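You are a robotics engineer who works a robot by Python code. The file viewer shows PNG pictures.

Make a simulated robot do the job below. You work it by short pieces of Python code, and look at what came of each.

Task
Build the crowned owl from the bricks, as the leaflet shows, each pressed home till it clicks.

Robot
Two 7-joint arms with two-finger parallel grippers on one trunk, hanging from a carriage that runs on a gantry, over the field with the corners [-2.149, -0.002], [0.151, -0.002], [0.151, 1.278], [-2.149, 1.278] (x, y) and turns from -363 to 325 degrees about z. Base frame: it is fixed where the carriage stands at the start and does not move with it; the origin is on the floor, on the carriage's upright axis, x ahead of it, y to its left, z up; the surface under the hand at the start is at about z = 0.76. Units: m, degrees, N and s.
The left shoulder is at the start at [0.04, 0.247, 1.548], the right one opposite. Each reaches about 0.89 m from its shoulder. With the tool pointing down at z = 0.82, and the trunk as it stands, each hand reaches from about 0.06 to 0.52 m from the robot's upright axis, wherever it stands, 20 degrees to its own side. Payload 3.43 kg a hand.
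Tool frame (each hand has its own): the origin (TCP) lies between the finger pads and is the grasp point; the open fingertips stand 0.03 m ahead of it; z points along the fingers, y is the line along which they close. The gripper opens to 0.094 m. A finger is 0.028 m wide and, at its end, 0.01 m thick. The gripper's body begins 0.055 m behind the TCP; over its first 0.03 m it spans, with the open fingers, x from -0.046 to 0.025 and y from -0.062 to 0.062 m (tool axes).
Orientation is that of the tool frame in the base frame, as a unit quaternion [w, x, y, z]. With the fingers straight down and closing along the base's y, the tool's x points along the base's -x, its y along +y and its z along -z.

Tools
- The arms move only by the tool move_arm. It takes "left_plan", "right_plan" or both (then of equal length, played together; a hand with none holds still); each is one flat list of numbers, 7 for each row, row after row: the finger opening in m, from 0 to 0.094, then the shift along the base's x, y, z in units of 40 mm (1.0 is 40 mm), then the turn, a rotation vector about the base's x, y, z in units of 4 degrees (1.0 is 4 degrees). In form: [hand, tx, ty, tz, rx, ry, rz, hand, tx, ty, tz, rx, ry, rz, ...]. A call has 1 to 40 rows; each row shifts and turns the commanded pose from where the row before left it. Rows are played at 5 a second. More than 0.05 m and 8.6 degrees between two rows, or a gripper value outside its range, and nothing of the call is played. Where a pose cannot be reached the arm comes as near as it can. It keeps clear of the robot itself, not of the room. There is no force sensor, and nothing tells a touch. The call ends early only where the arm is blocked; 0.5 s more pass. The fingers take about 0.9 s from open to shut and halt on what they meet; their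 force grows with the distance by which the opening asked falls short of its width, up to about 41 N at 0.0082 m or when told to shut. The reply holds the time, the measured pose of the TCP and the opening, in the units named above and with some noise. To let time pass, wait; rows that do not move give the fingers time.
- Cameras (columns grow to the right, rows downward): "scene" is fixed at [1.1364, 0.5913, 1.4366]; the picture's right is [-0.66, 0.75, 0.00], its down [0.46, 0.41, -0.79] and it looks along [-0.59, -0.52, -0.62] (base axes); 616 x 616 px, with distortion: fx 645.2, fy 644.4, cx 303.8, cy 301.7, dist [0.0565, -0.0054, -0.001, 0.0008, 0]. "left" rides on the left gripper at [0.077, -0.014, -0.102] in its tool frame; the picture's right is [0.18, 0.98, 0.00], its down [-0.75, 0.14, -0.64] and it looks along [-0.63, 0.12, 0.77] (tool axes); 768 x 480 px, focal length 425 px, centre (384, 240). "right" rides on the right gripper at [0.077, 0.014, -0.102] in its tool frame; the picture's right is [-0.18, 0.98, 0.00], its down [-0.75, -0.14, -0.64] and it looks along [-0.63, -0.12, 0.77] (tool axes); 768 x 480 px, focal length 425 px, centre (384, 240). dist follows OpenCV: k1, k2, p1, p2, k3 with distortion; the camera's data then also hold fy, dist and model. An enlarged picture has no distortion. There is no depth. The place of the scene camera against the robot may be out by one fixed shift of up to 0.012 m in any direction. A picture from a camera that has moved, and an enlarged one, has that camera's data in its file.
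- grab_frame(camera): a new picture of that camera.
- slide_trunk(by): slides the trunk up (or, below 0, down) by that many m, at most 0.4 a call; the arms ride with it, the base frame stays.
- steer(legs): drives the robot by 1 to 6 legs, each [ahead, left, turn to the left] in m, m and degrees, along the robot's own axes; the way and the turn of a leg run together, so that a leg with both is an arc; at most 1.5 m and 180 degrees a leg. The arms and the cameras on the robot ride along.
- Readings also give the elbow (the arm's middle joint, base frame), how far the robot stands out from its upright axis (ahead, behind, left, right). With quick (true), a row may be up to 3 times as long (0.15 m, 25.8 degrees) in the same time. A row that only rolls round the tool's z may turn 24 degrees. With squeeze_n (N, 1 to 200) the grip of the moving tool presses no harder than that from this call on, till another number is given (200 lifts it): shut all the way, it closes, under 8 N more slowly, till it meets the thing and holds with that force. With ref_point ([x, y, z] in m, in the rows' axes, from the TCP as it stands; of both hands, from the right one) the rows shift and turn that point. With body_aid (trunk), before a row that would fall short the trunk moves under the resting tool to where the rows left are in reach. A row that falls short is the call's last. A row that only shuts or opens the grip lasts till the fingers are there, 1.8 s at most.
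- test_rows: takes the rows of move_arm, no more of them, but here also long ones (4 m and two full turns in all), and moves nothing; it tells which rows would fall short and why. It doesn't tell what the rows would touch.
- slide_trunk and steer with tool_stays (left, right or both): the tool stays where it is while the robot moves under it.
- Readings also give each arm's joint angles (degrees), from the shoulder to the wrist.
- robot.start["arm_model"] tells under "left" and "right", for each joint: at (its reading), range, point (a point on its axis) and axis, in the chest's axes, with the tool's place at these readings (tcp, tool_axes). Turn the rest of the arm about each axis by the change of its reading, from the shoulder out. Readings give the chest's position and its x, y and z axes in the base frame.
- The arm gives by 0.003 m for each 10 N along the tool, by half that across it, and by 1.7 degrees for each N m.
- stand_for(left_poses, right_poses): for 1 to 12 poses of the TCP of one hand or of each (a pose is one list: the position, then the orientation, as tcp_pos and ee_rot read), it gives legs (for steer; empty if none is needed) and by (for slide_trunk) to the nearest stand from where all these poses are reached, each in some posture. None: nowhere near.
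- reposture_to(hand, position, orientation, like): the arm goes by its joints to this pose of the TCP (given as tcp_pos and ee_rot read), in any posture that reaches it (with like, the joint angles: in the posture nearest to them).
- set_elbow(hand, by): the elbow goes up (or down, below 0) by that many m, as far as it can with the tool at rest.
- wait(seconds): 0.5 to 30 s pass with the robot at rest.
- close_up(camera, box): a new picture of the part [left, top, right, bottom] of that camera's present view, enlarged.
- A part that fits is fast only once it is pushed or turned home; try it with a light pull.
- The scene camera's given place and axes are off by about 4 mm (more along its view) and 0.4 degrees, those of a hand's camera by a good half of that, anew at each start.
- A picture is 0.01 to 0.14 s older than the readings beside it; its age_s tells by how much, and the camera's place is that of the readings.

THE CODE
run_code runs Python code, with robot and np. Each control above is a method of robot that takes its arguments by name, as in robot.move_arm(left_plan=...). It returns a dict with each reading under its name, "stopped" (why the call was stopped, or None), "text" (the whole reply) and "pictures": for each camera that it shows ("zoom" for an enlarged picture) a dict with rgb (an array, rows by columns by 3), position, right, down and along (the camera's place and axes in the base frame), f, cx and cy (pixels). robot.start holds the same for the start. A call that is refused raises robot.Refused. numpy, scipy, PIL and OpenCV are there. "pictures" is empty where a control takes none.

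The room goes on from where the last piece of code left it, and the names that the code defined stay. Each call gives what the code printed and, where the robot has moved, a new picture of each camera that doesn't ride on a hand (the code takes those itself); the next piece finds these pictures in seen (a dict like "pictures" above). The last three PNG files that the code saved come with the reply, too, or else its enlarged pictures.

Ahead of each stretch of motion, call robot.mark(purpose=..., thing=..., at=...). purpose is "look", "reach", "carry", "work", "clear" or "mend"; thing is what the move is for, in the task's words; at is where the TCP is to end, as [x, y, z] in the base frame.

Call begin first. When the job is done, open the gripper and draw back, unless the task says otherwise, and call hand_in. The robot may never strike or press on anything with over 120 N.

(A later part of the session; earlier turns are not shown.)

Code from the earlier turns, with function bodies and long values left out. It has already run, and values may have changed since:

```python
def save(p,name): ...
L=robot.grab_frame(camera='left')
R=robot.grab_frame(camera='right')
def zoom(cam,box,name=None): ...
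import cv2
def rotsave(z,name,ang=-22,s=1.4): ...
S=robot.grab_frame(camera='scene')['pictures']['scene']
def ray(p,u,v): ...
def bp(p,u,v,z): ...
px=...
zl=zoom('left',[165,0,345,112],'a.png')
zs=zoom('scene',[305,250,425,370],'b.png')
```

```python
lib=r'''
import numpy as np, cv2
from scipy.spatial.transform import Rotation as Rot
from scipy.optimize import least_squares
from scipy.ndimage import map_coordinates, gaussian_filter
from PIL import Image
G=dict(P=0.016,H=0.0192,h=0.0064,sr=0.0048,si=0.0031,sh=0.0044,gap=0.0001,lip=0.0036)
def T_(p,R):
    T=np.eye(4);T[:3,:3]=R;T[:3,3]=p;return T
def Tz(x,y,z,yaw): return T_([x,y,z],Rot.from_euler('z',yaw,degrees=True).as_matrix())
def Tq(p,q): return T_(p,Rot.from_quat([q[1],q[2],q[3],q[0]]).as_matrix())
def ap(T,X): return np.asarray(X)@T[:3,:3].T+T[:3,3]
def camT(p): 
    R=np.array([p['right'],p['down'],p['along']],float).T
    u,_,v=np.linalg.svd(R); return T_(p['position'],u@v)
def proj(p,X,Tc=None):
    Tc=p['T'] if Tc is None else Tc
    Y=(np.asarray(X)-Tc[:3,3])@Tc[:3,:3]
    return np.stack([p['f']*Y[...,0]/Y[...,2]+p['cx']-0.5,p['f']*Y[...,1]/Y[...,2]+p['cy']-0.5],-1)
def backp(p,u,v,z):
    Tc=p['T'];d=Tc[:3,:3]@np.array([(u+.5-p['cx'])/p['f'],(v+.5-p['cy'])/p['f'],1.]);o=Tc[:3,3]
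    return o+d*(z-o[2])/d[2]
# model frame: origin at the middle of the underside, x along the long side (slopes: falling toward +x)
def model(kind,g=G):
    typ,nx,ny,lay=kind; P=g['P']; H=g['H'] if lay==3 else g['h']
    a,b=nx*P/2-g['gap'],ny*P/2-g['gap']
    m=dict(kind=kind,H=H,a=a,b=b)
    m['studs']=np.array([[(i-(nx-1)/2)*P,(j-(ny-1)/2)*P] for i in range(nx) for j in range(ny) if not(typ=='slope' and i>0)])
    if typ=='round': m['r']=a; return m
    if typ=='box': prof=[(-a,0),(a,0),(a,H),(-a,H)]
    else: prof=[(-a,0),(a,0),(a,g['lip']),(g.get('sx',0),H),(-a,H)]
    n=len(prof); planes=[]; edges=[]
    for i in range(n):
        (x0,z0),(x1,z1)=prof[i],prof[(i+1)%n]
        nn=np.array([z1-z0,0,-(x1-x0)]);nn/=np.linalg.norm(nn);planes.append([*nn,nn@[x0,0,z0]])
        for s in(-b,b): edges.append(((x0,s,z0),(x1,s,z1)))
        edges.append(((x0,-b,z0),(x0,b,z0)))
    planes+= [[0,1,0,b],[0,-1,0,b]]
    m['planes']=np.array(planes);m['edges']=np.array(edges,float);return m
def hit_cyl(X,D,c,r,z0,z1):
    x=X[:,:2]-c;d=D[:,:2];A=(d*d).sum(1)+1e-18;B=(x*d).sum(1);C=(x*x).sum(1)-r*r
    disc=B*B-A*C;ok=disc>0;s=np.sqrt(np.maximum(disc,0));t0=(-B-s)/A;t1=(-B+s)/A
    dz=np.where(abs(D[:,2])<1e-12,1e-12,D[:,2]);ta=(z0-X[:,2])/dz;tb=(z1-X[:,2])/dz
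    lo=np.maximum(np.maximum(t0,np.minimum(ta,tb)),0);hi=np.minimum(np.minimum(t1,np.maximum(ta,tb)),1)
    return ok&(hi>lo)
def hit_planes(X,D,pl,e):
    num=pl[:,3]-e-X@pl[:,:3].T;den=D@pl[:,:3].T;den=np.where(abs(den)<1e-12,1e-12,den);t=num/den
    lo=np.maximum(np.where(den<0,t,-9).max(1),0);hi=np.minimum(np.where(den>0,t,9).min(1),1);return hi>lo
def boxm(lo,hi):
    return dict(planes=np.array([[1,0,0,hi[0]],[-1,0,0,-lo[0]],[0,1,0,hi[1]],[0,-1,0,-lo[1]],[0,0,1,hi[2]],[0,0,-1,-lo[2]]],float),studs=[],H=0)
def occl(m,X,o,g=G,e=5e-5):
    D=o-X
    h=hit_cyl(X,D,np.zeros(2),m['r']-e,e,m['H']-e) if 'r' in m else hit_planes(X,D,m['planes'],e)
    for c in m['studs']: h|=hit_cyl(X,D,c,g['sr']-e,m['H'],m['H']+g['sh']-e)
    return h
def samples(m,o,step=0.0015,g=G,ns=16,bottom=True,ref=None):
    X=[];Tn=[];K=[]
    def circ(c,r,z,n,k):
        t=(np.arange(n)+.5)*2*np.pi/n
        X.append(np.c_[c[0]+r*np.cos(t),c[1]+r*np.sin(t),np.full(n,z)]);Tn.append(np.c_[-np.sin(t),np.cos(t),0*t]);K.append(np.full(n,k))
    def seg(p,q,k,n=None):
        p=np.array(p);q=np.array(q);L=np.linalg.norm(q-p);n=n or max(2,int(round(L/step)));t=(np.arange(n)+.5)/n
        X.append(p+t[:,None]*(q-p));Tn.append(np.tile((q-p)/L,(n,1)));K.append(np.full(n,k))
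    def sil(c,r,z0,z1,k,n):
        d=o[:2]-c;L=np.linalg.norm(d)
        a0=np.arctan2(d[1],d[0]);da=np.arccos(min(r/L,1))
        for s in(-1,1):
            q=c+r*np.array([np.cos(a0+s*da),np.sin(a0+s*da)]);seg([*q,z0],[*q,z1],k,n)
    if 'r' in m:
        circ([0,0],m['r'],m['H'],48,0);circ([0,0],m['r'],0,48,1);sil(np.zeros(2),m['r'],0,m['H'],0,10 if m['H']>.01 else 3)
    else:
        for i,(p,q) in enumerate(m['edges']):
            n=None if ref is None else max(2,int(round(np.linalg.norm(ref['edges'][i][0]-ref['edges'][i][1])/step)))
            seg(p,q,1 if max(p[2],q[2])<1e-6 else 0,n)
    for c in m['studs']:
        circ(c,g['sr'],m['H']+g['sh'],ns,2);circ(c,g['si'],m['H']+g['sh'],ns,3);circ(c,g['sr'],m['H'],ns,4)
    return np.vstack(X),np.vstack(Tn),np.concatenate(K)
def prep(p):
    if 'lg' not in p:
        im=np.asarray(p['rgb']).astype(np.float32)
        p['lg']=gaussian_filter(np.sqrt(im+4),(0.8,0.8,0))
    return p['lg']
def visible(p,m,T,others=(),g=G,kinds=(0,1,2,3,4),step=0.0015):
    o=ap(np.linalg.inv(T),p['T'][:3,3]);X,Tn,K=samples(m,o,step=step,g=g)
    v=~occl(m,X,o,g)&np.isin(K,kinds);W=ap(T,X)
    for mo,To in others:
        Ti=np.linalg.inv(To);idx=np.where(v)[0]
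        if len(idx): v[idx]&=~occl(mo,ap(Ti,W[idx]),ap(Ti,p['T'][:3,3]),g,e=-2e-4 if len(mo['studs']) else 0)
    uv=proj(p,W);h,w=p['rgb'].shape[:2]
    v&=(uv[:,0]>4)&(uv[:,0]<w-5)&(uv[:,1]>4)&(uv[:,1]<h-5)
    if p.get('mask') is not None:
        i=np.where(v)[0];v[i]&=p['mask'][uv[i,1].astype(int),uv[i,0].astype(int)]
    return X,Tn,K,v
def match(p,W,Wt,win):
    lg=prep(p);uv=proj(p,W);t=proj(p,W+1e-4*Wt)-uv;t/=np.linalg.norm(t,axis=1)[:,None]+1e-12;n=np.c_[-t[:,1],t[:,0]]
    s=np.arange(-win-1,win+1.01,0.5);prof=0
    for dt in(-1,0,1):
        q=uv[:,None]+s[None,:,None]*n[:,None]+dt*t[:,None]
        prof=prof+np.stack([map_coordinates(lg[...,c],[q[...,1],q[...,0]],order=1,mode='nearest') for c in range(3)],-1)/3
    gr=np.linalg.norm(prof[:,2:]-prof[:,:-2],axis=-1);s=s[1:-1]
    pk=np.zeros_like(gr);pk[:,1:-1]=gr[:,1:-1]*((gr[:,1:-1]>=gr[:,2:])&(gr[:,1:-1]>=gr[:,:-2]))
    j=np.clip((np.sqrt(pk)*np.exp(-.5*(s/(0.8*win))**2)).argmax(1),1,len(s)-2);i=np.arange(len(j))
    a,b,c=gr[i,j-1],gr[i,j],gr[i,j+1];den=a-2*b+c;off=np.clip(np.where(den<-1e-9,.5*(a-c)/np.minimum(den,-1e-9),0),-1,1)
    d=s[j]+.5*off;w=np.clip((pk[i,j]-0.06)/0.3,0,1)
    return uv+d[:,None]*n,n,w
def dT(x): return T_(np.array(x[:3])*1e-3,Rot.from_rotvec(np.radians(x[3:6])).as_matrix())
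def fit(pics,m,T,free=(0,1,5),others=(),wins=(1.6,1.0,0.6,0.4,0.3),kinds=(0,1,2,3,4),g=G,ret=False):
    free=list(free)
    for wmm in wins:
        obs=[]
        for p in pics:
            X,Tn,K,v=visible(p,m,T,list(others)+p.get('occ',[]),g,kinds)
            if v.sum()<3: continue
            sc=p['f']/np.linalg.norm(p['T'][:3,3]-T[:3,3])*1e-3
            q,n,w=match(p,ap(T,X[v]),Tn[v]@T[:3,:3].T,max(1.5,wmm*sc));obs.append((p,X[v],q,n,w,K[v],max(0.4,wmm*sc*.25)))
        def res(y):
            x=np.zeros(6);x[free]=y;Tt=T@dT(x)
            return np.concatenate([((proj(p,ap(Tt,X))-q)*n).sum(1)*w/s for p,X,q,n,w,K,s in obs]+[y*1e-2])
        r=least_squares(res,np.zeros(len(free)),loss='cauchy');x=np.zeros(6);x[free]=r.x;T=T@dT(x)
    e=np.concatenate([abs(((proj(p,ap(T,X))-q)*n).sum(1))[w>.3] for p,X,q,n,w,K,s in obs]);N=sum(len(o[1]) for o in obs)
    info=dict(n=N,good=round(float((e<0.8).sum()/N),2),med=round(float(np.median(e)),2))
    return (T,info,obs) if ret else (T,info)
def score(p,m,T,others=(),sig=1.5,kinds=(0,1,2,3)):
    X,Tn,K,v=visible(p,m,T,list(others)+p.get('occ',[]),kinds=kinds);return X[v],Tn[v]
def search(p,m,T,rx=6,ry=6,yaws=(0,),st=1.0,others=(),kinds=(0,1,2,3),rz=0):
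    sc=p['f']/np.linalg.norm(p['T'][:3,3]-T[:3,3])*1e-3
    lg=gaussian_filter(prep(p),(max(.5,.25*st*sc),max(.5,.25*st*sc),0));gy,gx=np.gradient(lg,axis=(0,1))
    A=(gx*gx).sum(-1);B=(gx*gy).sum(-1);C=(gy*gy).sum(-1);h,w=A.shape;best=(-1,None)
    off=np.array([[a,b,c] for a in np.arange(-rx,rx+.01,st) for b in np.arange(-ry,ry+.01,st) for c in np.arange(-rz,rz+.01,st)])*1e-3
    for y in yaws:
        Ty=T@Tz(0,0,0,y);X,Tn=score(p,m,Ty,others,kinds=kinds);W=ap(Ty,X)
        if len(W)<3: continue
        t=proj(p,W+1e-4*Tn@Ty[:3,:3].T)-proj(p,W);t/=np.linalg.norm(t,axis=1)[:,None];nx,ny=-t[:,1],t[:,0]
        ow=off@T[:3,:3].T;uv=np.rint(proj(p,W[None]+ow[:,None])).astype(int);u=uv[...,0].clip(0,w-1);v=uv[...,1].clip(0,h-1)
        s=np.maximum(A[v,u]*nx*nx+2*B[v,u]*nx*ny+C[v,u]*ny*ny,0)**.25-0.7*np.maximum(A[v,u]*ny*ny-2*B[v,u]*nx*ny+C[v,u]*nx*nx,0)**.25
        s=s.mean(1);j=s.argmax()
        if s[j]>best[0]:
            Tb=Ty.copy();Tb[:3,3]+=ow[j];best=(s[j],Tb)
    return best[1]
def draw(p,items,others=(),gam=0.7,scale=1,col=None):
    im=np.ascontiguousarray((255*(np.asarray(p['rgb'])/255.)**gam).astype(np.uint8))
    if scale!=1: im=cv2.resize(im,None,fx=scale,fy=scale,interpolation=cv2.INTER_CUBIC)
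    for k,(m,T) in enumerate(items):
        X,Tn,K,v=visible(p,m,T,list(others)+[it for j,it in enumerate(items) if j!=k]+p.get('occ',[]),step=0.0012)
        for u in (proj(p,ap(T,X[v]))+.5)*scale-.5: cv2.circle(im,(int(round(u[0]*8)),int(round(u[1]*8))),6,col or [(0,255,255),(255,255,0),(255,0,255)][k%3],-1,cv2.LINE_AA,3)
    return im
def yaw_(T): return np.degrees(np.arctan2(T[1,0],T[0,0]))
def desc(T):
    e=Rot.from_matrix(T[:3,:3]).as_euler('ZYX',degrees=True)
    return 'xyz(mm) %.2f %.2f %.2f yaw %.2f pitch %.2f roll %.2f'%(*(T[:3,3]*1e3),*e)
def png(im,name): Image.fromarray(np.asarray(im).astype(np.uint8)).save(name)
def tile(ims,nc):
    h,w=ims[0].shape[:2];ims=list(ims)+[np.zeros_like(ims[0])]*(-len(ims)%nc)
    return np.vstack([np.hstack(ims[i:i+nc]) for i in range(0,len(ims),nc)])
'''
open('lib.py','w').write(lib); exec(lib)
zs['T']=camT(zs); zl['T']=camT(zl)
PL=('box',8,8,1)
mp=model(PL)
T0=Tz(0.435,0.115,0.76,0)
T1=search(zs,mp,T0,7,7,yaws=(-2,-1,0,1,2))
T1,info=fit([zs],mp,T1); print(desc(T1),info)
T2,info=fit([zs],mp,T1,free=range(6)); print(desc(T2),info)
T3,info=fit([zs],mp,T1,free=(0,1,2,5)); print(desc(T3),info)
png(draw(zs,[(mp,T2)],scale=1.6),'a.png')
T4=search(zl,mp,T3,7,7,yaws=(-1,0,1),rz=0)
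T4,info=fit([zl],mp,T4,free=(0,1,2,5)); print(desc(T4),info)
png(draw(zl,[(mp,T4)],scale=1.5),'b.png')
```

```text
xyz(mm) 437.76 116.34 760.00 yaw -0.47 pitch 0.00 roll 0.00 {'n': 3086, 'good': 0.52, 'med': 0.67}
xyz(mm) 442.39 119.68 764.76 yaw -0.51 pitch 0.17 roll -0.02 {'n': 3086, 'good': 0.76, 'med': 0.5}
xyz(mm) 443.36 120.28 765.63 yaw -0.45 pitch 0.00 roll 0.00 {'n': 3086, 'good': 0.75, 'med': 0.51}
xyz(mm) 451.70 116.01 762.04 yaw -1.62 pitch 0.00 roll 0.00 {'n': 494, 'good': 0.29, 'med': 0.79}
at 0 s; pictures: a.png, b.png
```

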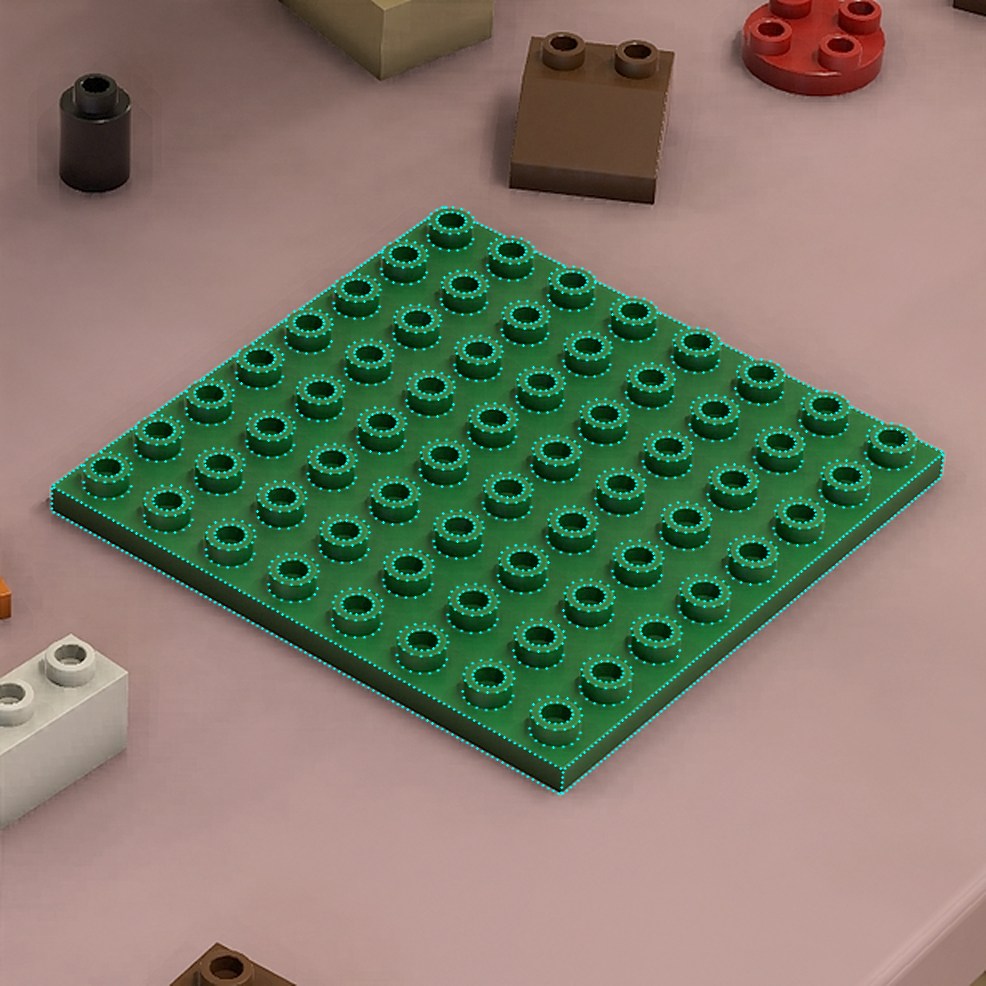

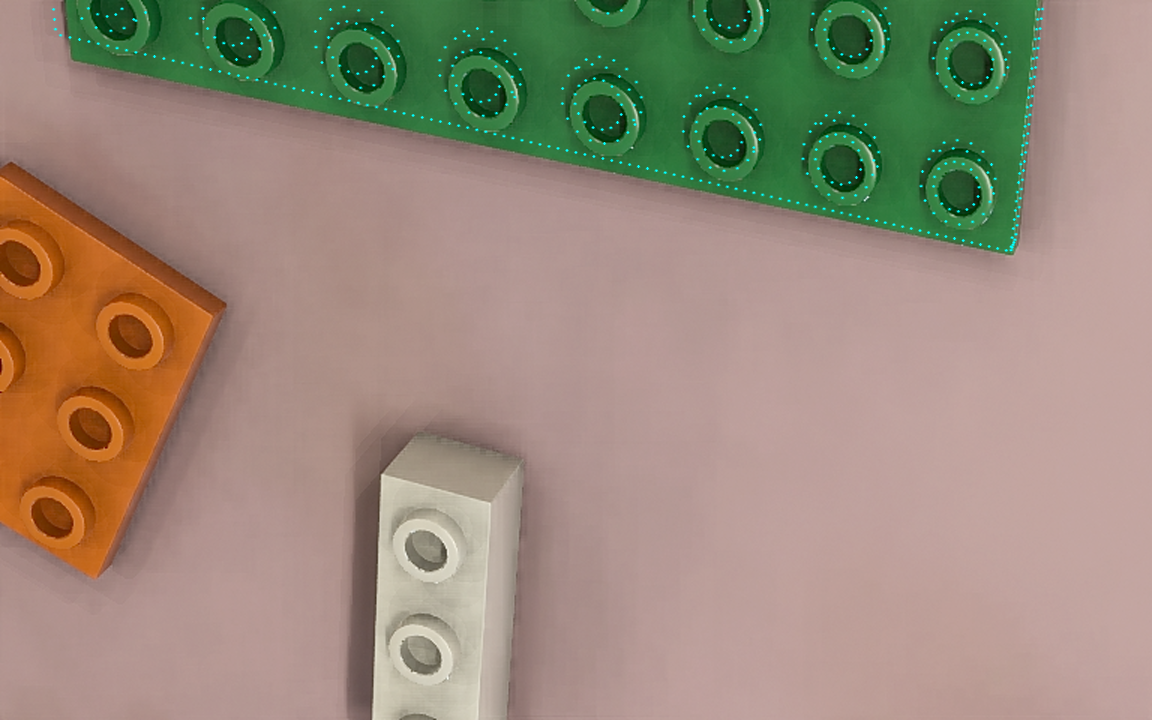

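```python
T4=search(zl,mp,Tz(0.453,0.116,0.757,0),6,6,yaws=(-.5,0,.5),rz=8)
T4,info=fit([zl],mp,T4,free=(0,1,2,5)); print(desc(T4),info)
def geofit(items,keys,it=4,wins=(0.8,0.5,0.4,0.3)):
    # items: list of [pic,kind,T]
    g=dict(G)
    for wmm in wins:
        obs=[]
        for p,kind,T in items:
            m=model(kind,g);X,Tn,K,v=visible(p,m,T,(),g,(0,1,2,3,4))
            sc=p['f']/np.linalg.norm(p['T'][:3,3]-T[:3,3])*1e-3
            q,n,w=match(p,ap(T,X[v]),Tn[v]@T[:3,:3].T,max(1.5,wmm*sc));obs.append((m,v,q,n,w,ap(np.linalg.inv(T),p['T'][:3,3])))
        def res(y):
            g2=dict(g)
            for i,k in enumerate(keys): g2[k]=g.get(k,0)+y[i]*1e-3
            out=[]
            for j,((p,kind,T),(m,v,q,n,w,o)) in enumerate(zip(items,obs)):
                x=np.zeros(6);x[[0,1,2,5]]=y[len(keys)+4*j:len(keys)+4*j+4]
                X=samples(model(kind,g2),o,g=g2,ref=m)[0][v]
                out.append(((proj(p,ap(T@dT(x),X))-q)*n).sum(1)*w/0.5)
            return np.concatenate(out+[y*.01])
        r=least_squares(res,np.zeros(len(keys)+4*len(items)),loss='cauchy')
        for i,k in enumerate(keys): g[k]=g.get(k,0)+r.x[i]*1e-3
        for j,itm in enumerate(items):
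            x=np.zeros(6);x[[0,1,2,5]]=r.x[len(keys)+4*j:len(keys)+4*j+4];itm[2]=itm[2]@dT(x)
        print({k:round(v*1e3,2) for k,v in g.items()},np.median(abs(r.fun)))
    return g
its=[[zs,PL,T3],[zl,PL,T4]]
g=geofit(its,['sr','si','sh','gap','h'])
for i in its: print(desc(i[2]))
G.update(g); mp=model(PL)
png(draw(zl,[(mp,its[1][2])],scale=1.5),'b.png')
```

```text
xyz(mm) 454.41 115.04 758.37 yaw -0.59 pitch 0.00 roll 0.00 {'n': 535, 'good': 0.63, 'med': 0.55}
{'P': 16.0, 'H': 19.2, 'h': np.float64(6.04), 'sr': np.float64(4.6), 'si': np.float64(2.93), 'sh': np.float64(4.21), 'gap': np.float64(0.23), 'lip': 3.6} 0.3487043176577734
{'P': 16.0, 'H': 19.2, 'h': np.float64(6.03), 'sr': np.float64(4.6), 'si': np.float64(2.93), 'sh': np.float64(4.21), 'gap': np.float64(0.23), 'lip': 3.6} 0.3428635303591041
{'P': 16.0, 'H': 19.2, 'h': np.float64(6.03), 'sr': np.float64(4.6), 'si': np.float64(2.93), 'sh': np.float64(4.21), 'gap': np.float64(0.23), 'lip': 3.6} 0.3392077492999144
{'P': 16.0, 'H': 19.2, 'h': np.float64(6.03), 'sr': np.float64(4.6), 'si': np.float64(2.93), 'sh': np.float64(4.21), 'gap': np.float64(0.23), 'lip': 3.6} 0.33443995713258623
xyz(mm) 445.17 121.55 767.79 yaw -0.49 pitch 0.00 roll 0.00
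xyz(mm) 454.25 115.19 759.69 yaw -0.54 pitch 0.00 roll 0.00
at 0 s; pictures: b.png
```

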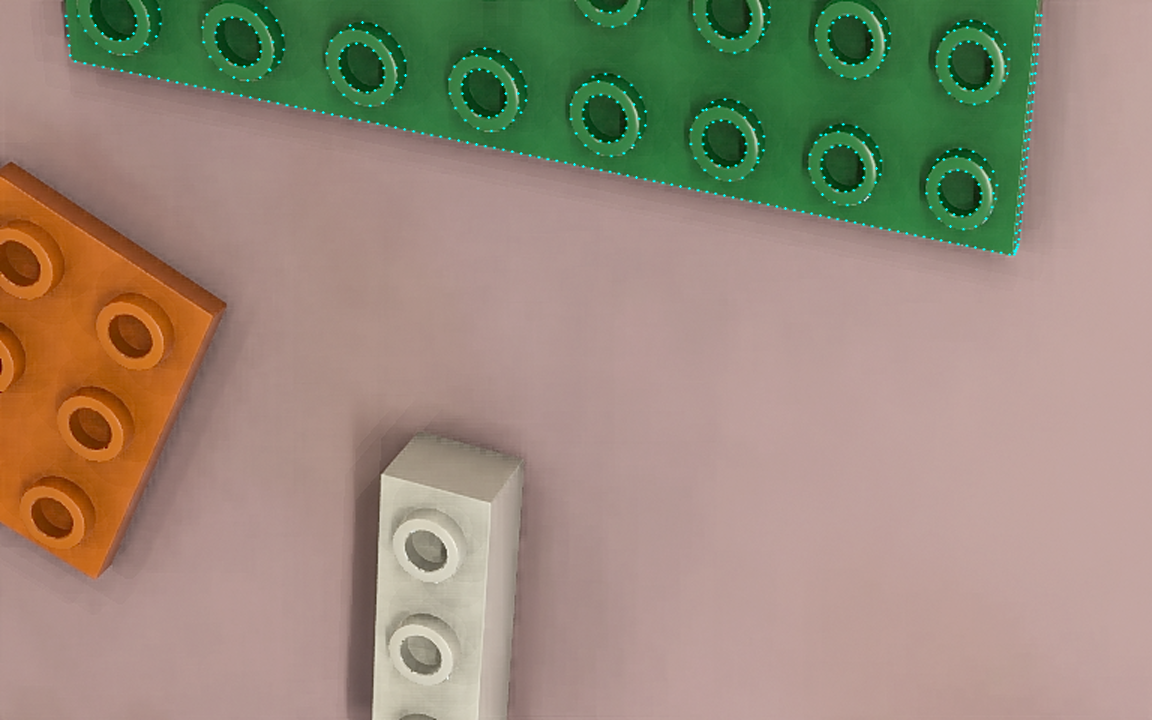

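```python
B26=('box',6,2,3);SL=('slope',2,2,3);B22=('box',2,2,3)
KIND={'black26':B26,'slopeA':SL,'b22A':B22,'oslope':SL,'b22B':B22,'slopeB':SL,'red':('round',2,2,1),'slopeC':SL,'tan24':('box',4,2,3),'yel':('round',2,2,3),'eyeA':('round',1,1,3),'plate':PL,'oplA':('box',3,2,1),'whA':('box',3,1,3),'bpl':('box',6,2,1),'b26A':B26,'b26B':B26,'oplB':('box',3,2,1),'whB':('box',3,1,3),'eyeB':('round',1,1,3),'tan22':B22,'slopeD':SL}
ZS={};TS={}
import time
t0=time.time()
for k,(u,v) in px.items():
    if k=='plate': ZS[k]=zs;TS[k]=its[0][2];continue
    z=zoom('scene',[u-51,v-51,u+51,v+51]);z['T']=camT(z);ZS[k]=z
    m=model(KIND[k]);c=bp(S,u,v,0.7678+m['H']+0.002)
    typ,nx,ny,_=KIND[k]
    yr=360 if typ=='slope' else 90 if nx==ny else 180
    if nx==1: yr=1
    T=search(z,m,Tz(c[0],c[1],0.7678,0),12,12,yaws=np.arange(0,yr,4),st=1.5)
    T=search(z,m,T,2,2,yaws=np.arange(-4,4.1,1) if nx>1 else (0,),st=.5)
    T,info=fit([z],m,T,free=(0,1,5) if nx>1 else (0,1),wins=(1,.7,.5));TS[k]=T
    print(k,desc(T),info)
print(time.time()-t0)
ks=[k for k in px if k!='plate']
ims=[draw(ZS[k],[(model(KIND[k]),TS[k])],gam=.55)[58:558,58:558] for k in ks]
png(tile(ims[:9],3),'a.png');png(tile(ims[9:15],3),'b.png');png(tile(ims[15:],3),'c.png')
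```

```text
black26 xyz(mm) 60.29 49.19 767.80 yaw 57.84 pitch 0.00 roll 0.00 {'n': 754, 'good': 0.87, 'med': 0.34}
slopeA xyz(mm) 79.99 147.42 767.80 yaw 98.32 pitch 0.00 roll 0.00 {'n': 249, 'good': 0.8, 'med': 0.33}
b22A xyz(mm) 93.90 215.48 767.80 yaw 34.50 pitch 0.00 roll 0.00 {'n': 317, 'good': 0.9, 'med': 0.25}
oslope xyz(mm) 158.40 188.21 767.80 yaw -54.96 pitch 0.00 roll 0.00 {'n': 250, 'good': 0.77, 'med': 0.33}
b22B xyz(mm) 217.46 105.23 767.80 yaw 13.83 pitch 0.00 roll 0.00 {'n': 317, 'good': 0.85, 'med': 0.26}
slopeB xyz(mm) 279.76 174.08 767.80 yaw 168.51 pitch 0.00 roll 0.00 {'n': 218, 'good': 0.76, 'med': 0.24}
red xyz(mm) 273.78 80.70 767.80 yaw 17.86 pitch 0.00 roll 0.00 {'n': 228, 'good': 0.94, 'med': 0.26}
slopeC xyz(mm) 337.98 65.81 767.80 yaw 29.60 pitch 0.00 roll 0.00 {'n': 245, 'good': 0.8, 'med': 0.37}
tan24 xyz(mm) 321.78 -12.64 767.80 yaw 74.55 pitch 0.00 roll 0.00 {'n': 532, 'good': 0.92, 'med': 0.25}
yel xyz(mm) 319.95 -99.87 767.80 yaw 65.80 pitch 0.00 roll 0.00 {'n': 239, 'good': 0.76, 'med': 0.33}
eyeA xyz(mm) 413.84 -11.68 767.80 yaw 0.00 pitch 0.00 roll 0.00 {'n': 125, 'good': 0.6, 'med': 0.59}
oplA xyz(mm) 553.14 48.79 767.80 yaw 153.75 pitch 0.00 roll 0.00 {'n': 397, 'good': 0.96, 'med': 0.18}
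whA xyz(mm) 576.64 105.47 767.80 yaw 175.14 pitch 0.00 roll 0.00 {'n': 277, 'good': 0.83, 'med': 0.18}
bpl xyz(mm) 634.83 71.14 767.80 yaw 90.56 pitch 0.00 roll 0.00 {'n': 738, 'good': 0.98, 'med': 0.17}
b26A xyz(mm) 646.11 191.56 767.80 yaw 2.57 pitch 0.00 roll 0.00 {'n': 781, 'good': 0.86, 'med': 0.2}
b26B xyz(mm) 728.38 -10.42 767.80 yaw 141.08 pitch 0.00 roll 0.00 {'n': 754, 'good': 0.8, 'med': 0.26}
oplB xyz(mm) 853.48 -6.19 767.80 yaw 67.00 pitch 0.00 roll 0.00 {'n': 405, 'good': 0.92, 'med': 0.2}
whB xyz(mm) 813.17 103.38 767.80 yaw 151.39 pitch 0.00 roll 0.00 {'n': 279, 'good': 0.9, 'med': 0.14}
eyeB xyz(mm) 775.70 187.51 767.80 yaw 0.00 pitch 0.00 roll 0.00 {'n': 128, 'good': 0.73, 'med': 0.42}
tan22 xyz(mm) 844.60 195.64 767.80 yaw 9.30 pitch 0.00 roll 0.00 {'n': 325, 'good': 0.87, 'med': 0.27}
slopeD xyz(mm) 928.71 132.37 767.80 yaw -143.45 pitch 0.00 roll 0.00 {'n': 267, 'good': 0.66, 'med': 0.42}
48.10797929763794
at 0 s; pictures: a.png, b.png, c.png
```

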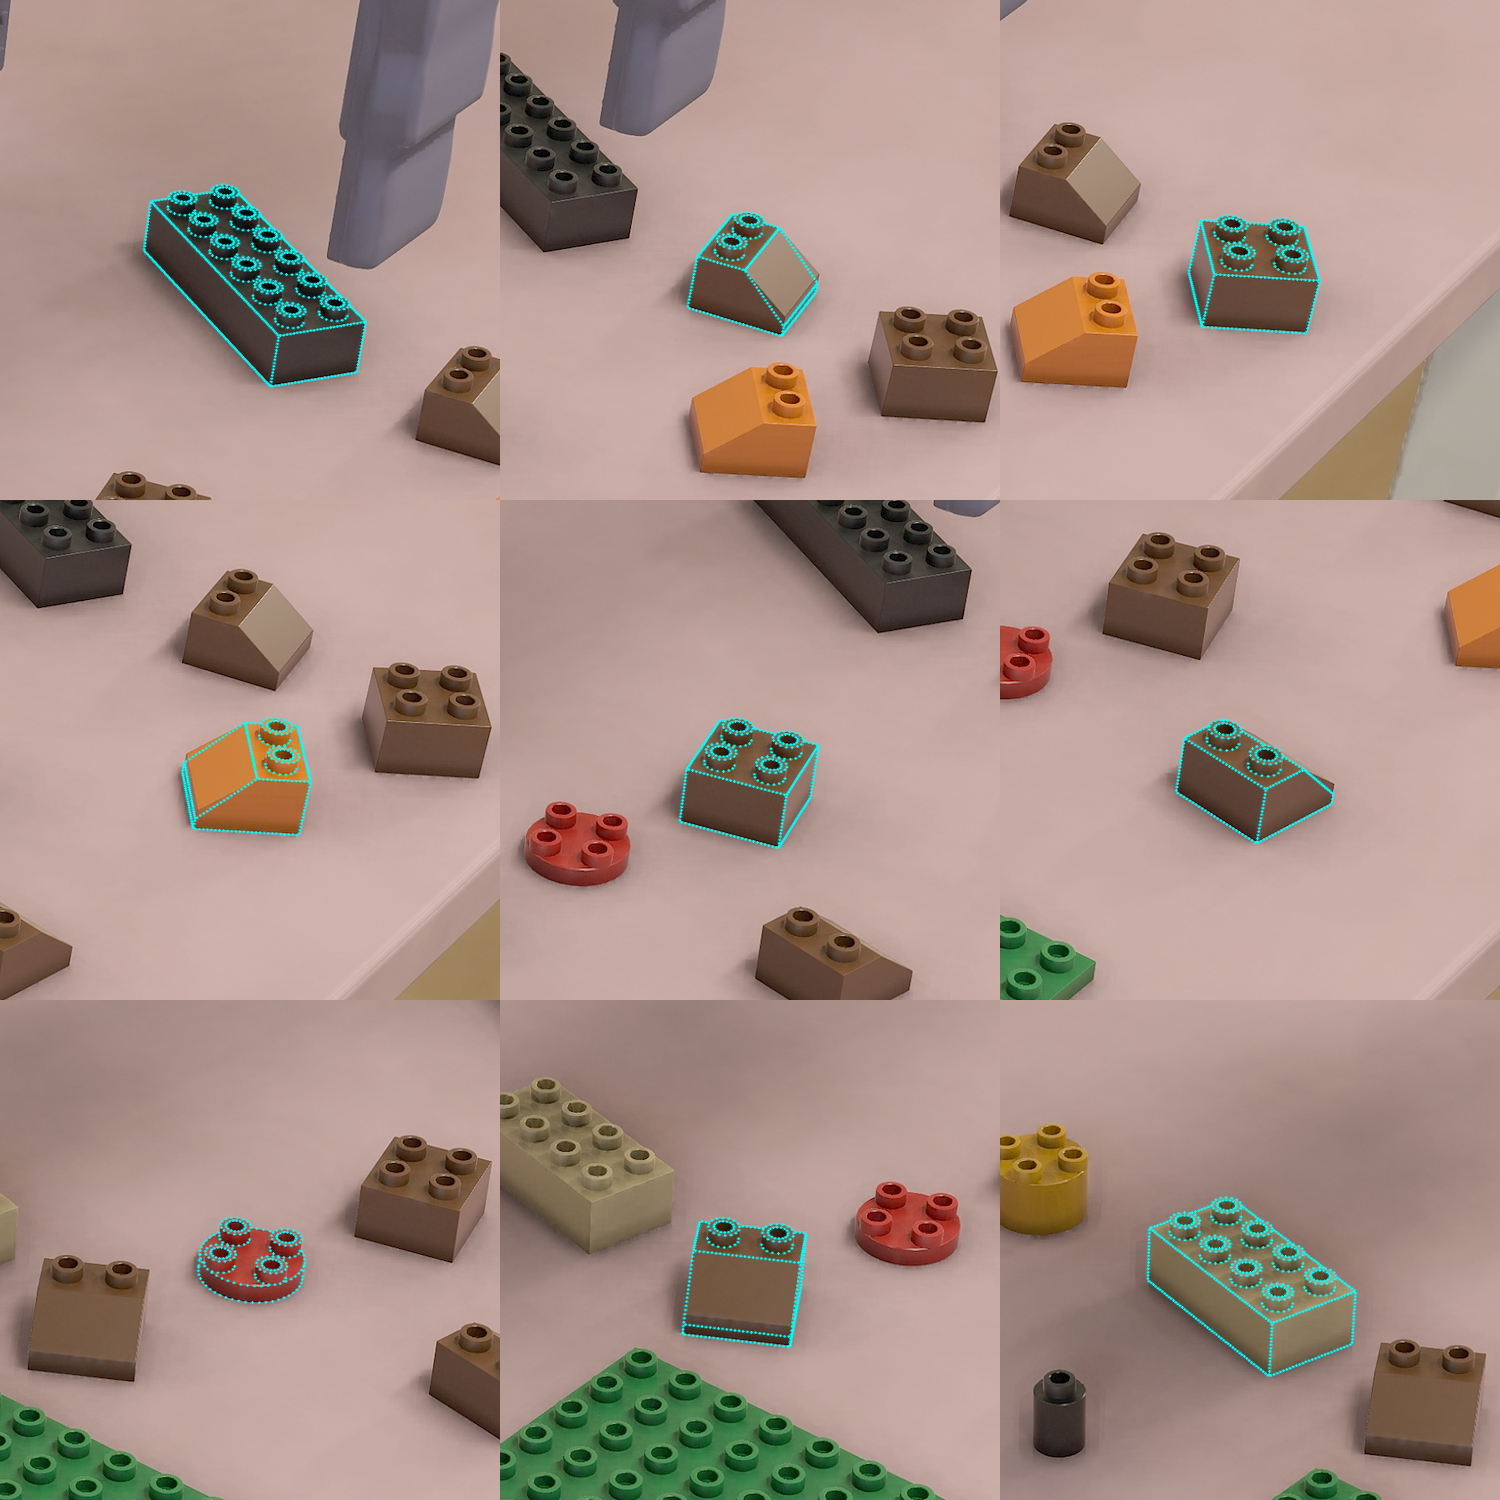

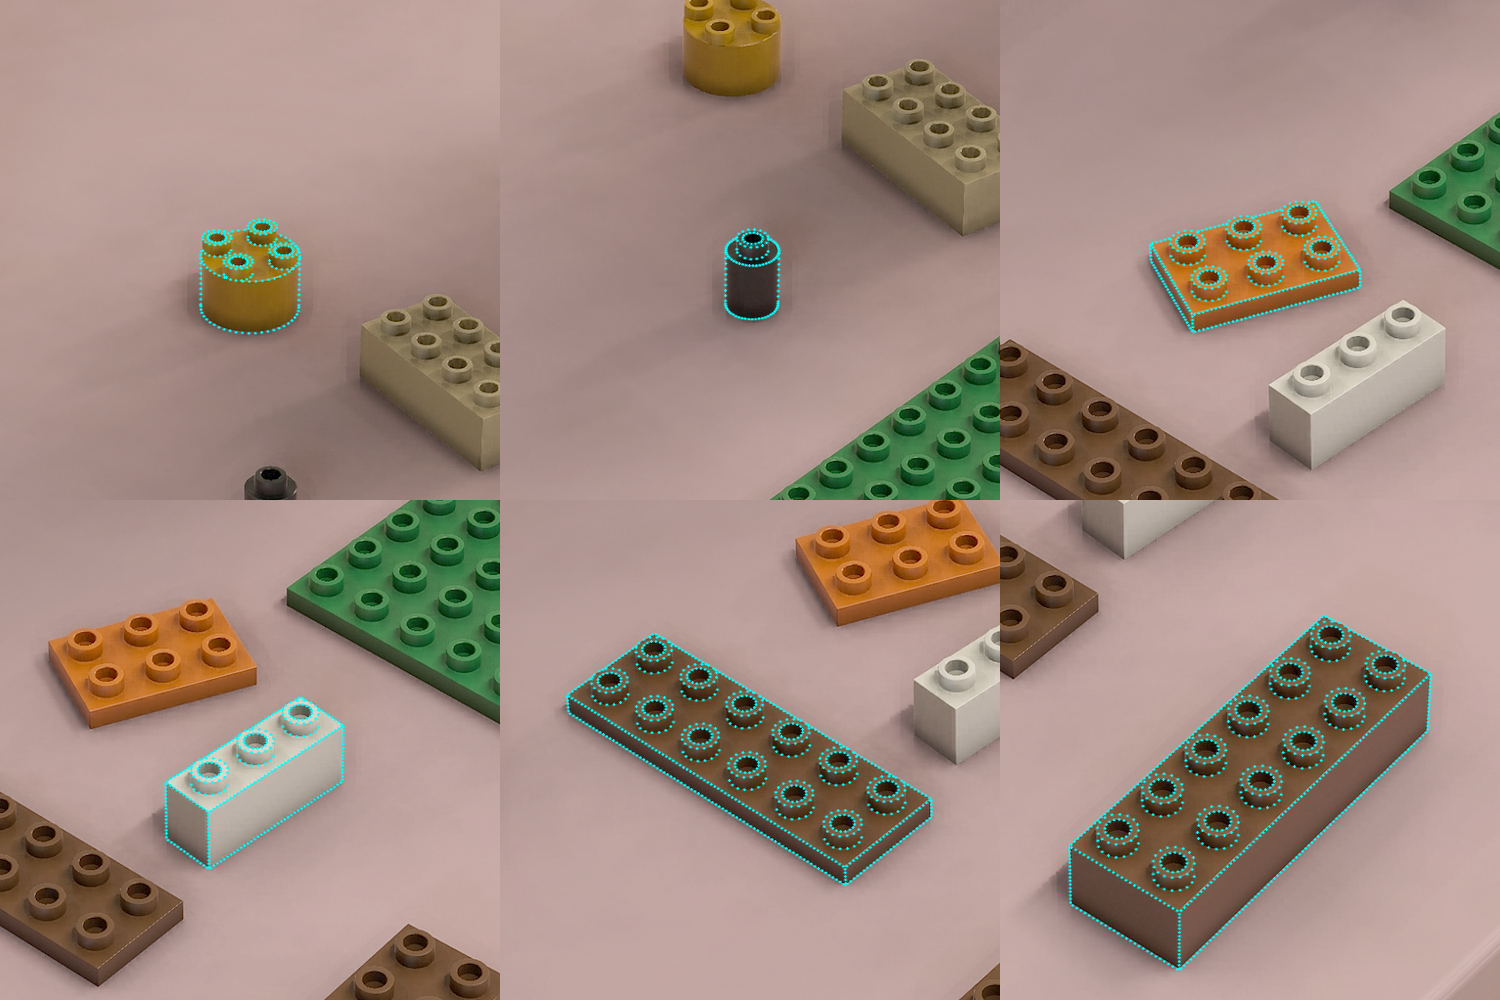

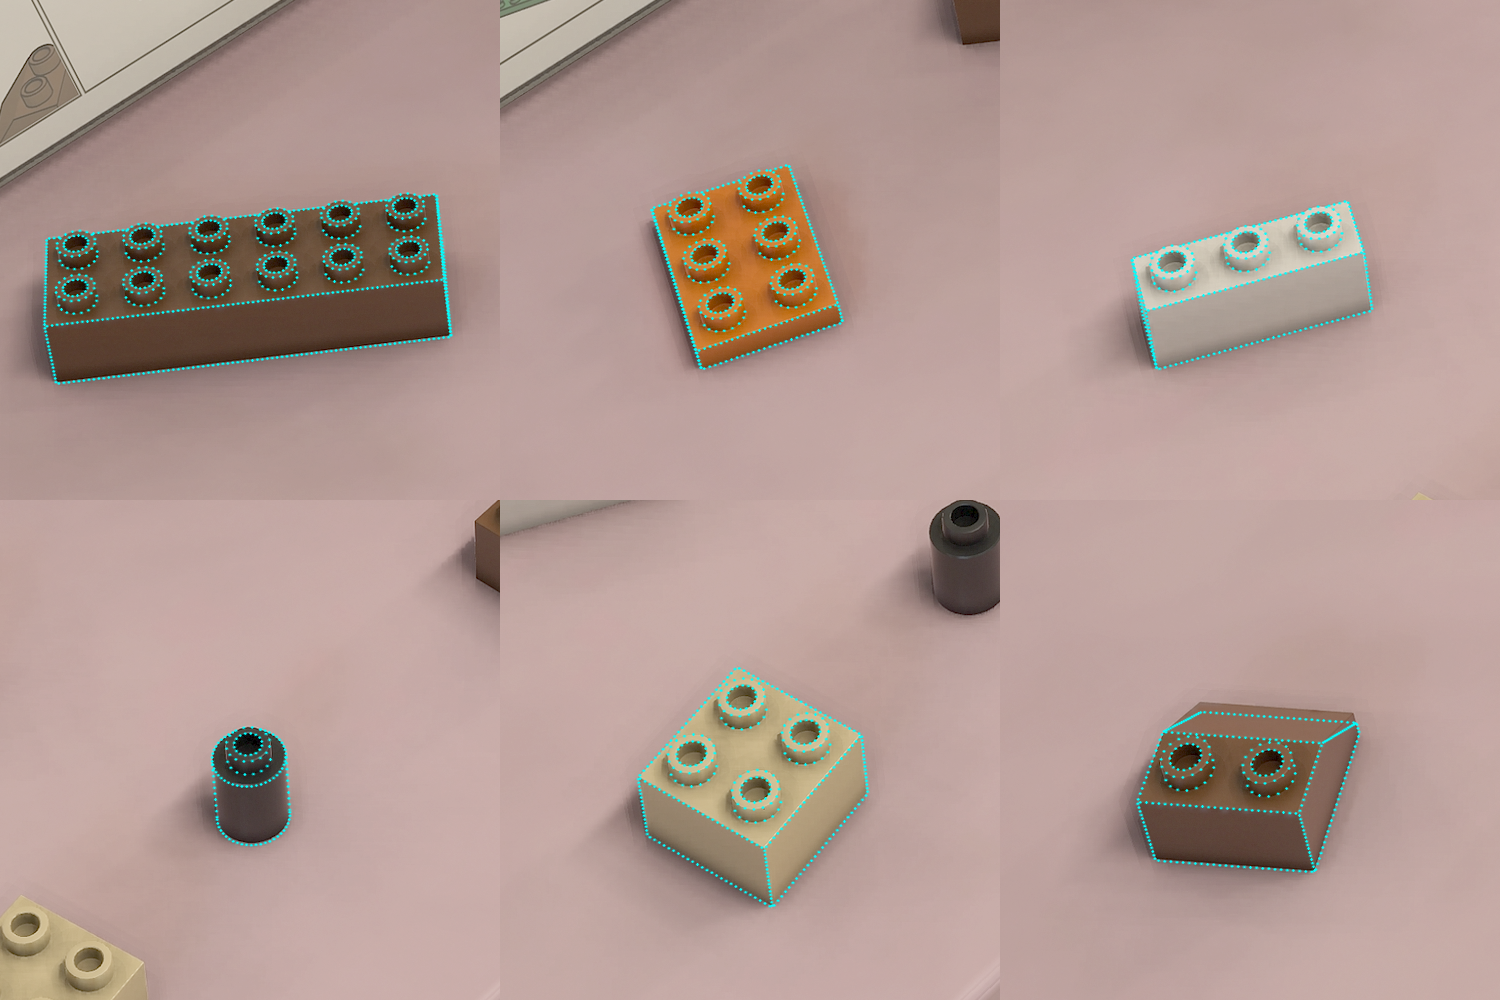

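```python
G['lip']=0.006
it2=[[ZS[k],KIND[k],TS[k].copy()] for k in ['slopeA','slopeC','slopeD','oslope','tan22','whA','whB','b26A','oplB','bpl']]
g=geofit(it2,['H','lip','sx','sr','si','sh','gap','h'],wins=(1.0,.6,.4))
for i in it2: print(desc(i[2]))
for k in ['eyeA','eyeB','red','yel']:
    print(k); geofit([[ZS[k],KIND[k],TS[k].copy()]],['gap'],wins=(.8,.5))
```

```text
{'P': 16.0, 'H': np.float64(18.93), 'h': np.float64(6.11), 'sr': np.float64(4.63), 'si': np.float64(2.93), 'sh': np.float64(4.18), 'gap': np.float64(0.29), 'lip': np.float64(6.82), 'sx': np.float64(0.04)} 0.3093728242692646
{'P': 16.0, 'H': np.float64(18.93), 'h': np.float64(6.11), 'sr': np.float64(4.62), 'si': np.float64(2.93), 'sh': np.float64(4.18), 'gap': np.float64(0.29), 'lip': np.float64(6.85), 'sx': np.float64(0.05)} 0.2958319798533445
{'P': 16.0, 'H': np.float64(18.91), 'h': np.float64(6.1), 'sr': np.float64(4.62), 'si': np.float64(2.93), 'sh': np.float64(4.18), 'gap': np.float64(0.29), 'lip': np.float64(6.83), 'sx': np.float64(0.05)} 0.29418182712083885
xyz(mm) 79.67 147.28 767.84 yaw 98.03 pitch 0.00 roll 0.00
xyz(mm) 336.93 65.16 767.23 yaw 29.87 pitch 0.00 roll 0.00
xyz(mm) 928.25 131.44 766.65 yaw -143.56 pitch 0.00 roll 0.00
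xyz(mm) 156.64 187.54 766.82 yaw -54.55 pitch 0.00 roll 0.00
xyz(mm) 844.40 195.38 767.68 yaw 9.27 pitch 0.00 roll 0.00
xyz(mm) 576.43 105.28 767.86 yaw 175.10 pitch 0.00 roll 0.00
xyz(mm) 813.64 104.08 769.03 yaw 151.40 pitch 0.00 roll 0.00
xyz(mm) 645.55 191.11 767.37 yaw 2.56 pitch 0.00 roll 0.00
xyz(mm) 853.24 -6.76 767.11 yaw 67.02 pitch 0.00 roll 0.00
xyz(mm) 634.11 70.40 766.78 yaw 90.57 pitch 0.00 roll 0.00
eyeA
{'P': 16.0, 'H': 19.2, 'h': np.float64(6.03), 'sr': np.float64(4.6), 'si': np.float64(2.93), 'sh': np.float64(4.21), 'gap': np.float64(0.16), 'lip': 6.0} 0.5022433958036376
{'P': 16.0, 'H': 19.2, 'h': np.float64(6.03), 'sr': np.float64(4.6), 'si': np.float64(2.93), 'sh': np.float64(4.21), 'gap': np.float64(0.22), 'lip': 6.0} 0.4400003145453517
eyeB
{'P': 16.0, 'H': 19.2, 'h': np.float64(6.03), 'sr': np.float64(4.6), 'si': np.float64(2.93), 'sh': np.float64(4.21), 'gap': np.float64(0.11), 'lip': 6.0} 0.5394516390951718
{'P': 16.0, 'H': 19.2, 'h': np.float64(6.03), 'sr': np.float64(4.6), 'si': np.float64(2.93), 'sh': np.float64(4.21), 'gap': np.float64(0.04), 'lip': 6.0} 0.4387556614668657
red
{'P': 16.0, 'H': 19.2, 'h': np.float64(6.03), 'sr': np.float64(4.6), 'si': np.float64(2.93), 'sh': np.float64(4.21), 'gap': np.float64(0.29), 'lip': 6.0} 0.41031318464088185
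{'P': 16.0, 'H': 19.2, 'h': np.float64(6.03), 'sr': np.float64(4.6), 'si': np.float64(2.93), 'sh': np.float64(4.21), 'gap': np.float64(0.28), 'lip': 6.0} 0.3872798472224019
yel
{'P': 16.0, 'H': 19.2, 'h': np.float64(6.03), 'sr': np.float64(4.6), 'si': np.float64(2.93), 'sh': np.float64(4.21), 'gap': np.float64(0.43), 'lip': 6.0} 0.4445803393869615
{'P': 16.0, 'H': 19.2, 'h': np.float64(6.03), 'sr': np.float64(4.6), 'si': np.float64(2.93), 'sh': np.float64(4.21), 'gap': np.float64(0.5), 'lip': 6.0} 0.4020915698971861
at 0 s; pictures: none, as the robot has not moved
```

```python
G.update(H=0.01905,h=0.0062,sr=0.00462,si=0.00293,sh=0.0042,gap=0.00025,lip=0.0068)
G.update({k:float(v) for k,v in G.items()})
MD={k:model(KIND[k]) for k in KIND}
for k in KIND:
    nx=KIND[k][1]
    if k=='eyeA' or k=='eyeB':
        TS[k]=search(ZS[k],MD[k],TS[k],2,2,st=.25)
    TS[k],info=fit([ZS[k]],MD[k],TS[k],free=(0,1,5) if nx>1 else (0,1),wins=(.7,.5,.4)); 
    if nx==1: print(k,desc(TS[k]),info)
def zoom_on(cam,full,X,margin=8,minw=128):
    uv=proj(full,X);lo=uv.min(0)-margin;hi=uv.max(0)+margin;h,w=full['rgb'].shape[:2]
    W=max(hi[0]-lo[0],(hi[1]-lo[1])*w/h,minw*w/768);W=min(W,w);H=W*h/w;c=(lo+hi)/2
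    l=np.clip(c[0]-W/2,0,w-W);t=np.clip(c[1]-H/2,0,h-H)
    z=robot.close_up(camera=cam,box=[float(l),float(t),float(l+W),float(t+H)])['pictures']['zoom'];z['T']=camT(z);return z
def corners(m,T): return ap(T,[[x*m['a'],y*m['b'],z*(m['H']+.004)] for x in(-1,1) for y in(-1,1) for z in(0,1)])
FL=L['pictures']['left'];FL['T']=camT(FL);FR=R['pictures']['right'];FR['T']=camT(FR)
off=np.array([9.1,-6.4,-8.1])*1e-3
OB0={};ims=[]
for cam,F,kk in(('left',FL,['oplA','b26A','tan22','whB','eyeB','whA']),('right',FR,['oplA','whA','bpl'])):
    for k in kk:
        T=TS[k].copy();T[:3,3]+=off
        z=zoom_on(cam,F,corners(MD[k],T),margin=15)
        T=search(z,MD[k],T,7,7,st=.7)
        T,info=fit([z],MD[k],T,free=(0,1,5) if KIND[k][1]>1 else (0,1),wins=(1,.7,.5));OB0[cam,k]=(z,T)
        print(cam,k,desc(T),info,'diff',(T[:3,3]-TS[k][:3,3])*1e3,round(yaw_(T)-yaw_(TS[k]),2))
        ims.append(draw(z,[(MD[k],T)])[:,134:634])
png(tile(ims,3),'a.png')
```

```text
eyeA xyz(mm) 413.84 -11.63 767.80 yaw 0.00 pitch 0.00 roll 0.00 {'n': 124, 'good': 0.69, 'med': 0.52}
eyeB xyz(mm) 775.62 187.43 767.80 yaw 0.00 pitch 0.00 roll 0.00 {'n': 128, 'good': 0.76, 'med': 0.32}
left oplA xyz(mm) 562.03 42.25 759.70 yaw 153.67 pitch 0.00 roll 0.00 {'n': 413, 'good': 0.95, 'med': 0.2} diff [ 8.774 -6.654 -8.1  ] -0.08
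left b26A xyz(mm) 655.27 185.12 759.70 yaw 2.53 pitch 0.00 roll 0.00 {'n': 786, 'good': 0.78, 'med': 0.37} diff [ 9.2808 -6.3437 -8.1   ] -0.04
left tan22 xyz(mm) 855.46 189.15 759.70 yaw 9.32 pitch 0.00 roll 0.00 {'n': 319, 'good': 0.9, 'med': 0.27} diff [10.9424 -6.3858 -8.1   ] 0.03
left whB xyz(mm) 823.24 96.30 759.70 yaw 151.39 pitch 0.00 roll 0.00 {'n': 283, 'good': 0.94, 'med': 0.26} diff [10.1351 -6.9763 -8.1   ] -0.01
left eyeB xyz(mm) 785.75 180.96 759.70 yaw 0.00 pitch 0.00 roll 0.00 {'n': 127, 'good': 0.69, 'med': 0.48} diff [10.1288 -6.469  -8.1   ] 0.0
left whA xyz(mm) 585.26 98.74 759.70 yaw 175.14 pitch 0.00 roll 0.00 {'n': 287, 'good': 0.84, 'med': 0.25} diff [ 8.7598 -6.6116 -8.1   ] -0.0
right oplA xyz(mm) 554.59 42.32 759.70 yaw 153.78 pitch 0.00 roll 0.00 {'n': 417, 'good': 0.21, 'med': 0.61} diff [ 1.3255 -6.5874 -8.1   ] 0.03
right whA xyz(mm) 587.97 93.77 759.70 yaw 176.07 pitch 0.00 roll 0.00 {'n': 285, 'good': 0.27, 'med': 0.9} diff [ 11.4634 -11.5801  -8.1   ] 0.93
right bpl xyz(mm) 645.34 61.97 759.70 yaw 90.87 pitch 0.00 roll 0.00 {'n': 754, 'good': 0.12, 'med': 0.86} diff [10.4102 -9.2925 -8.1   ] 0.32
at 0 s; pictures: a.png
```

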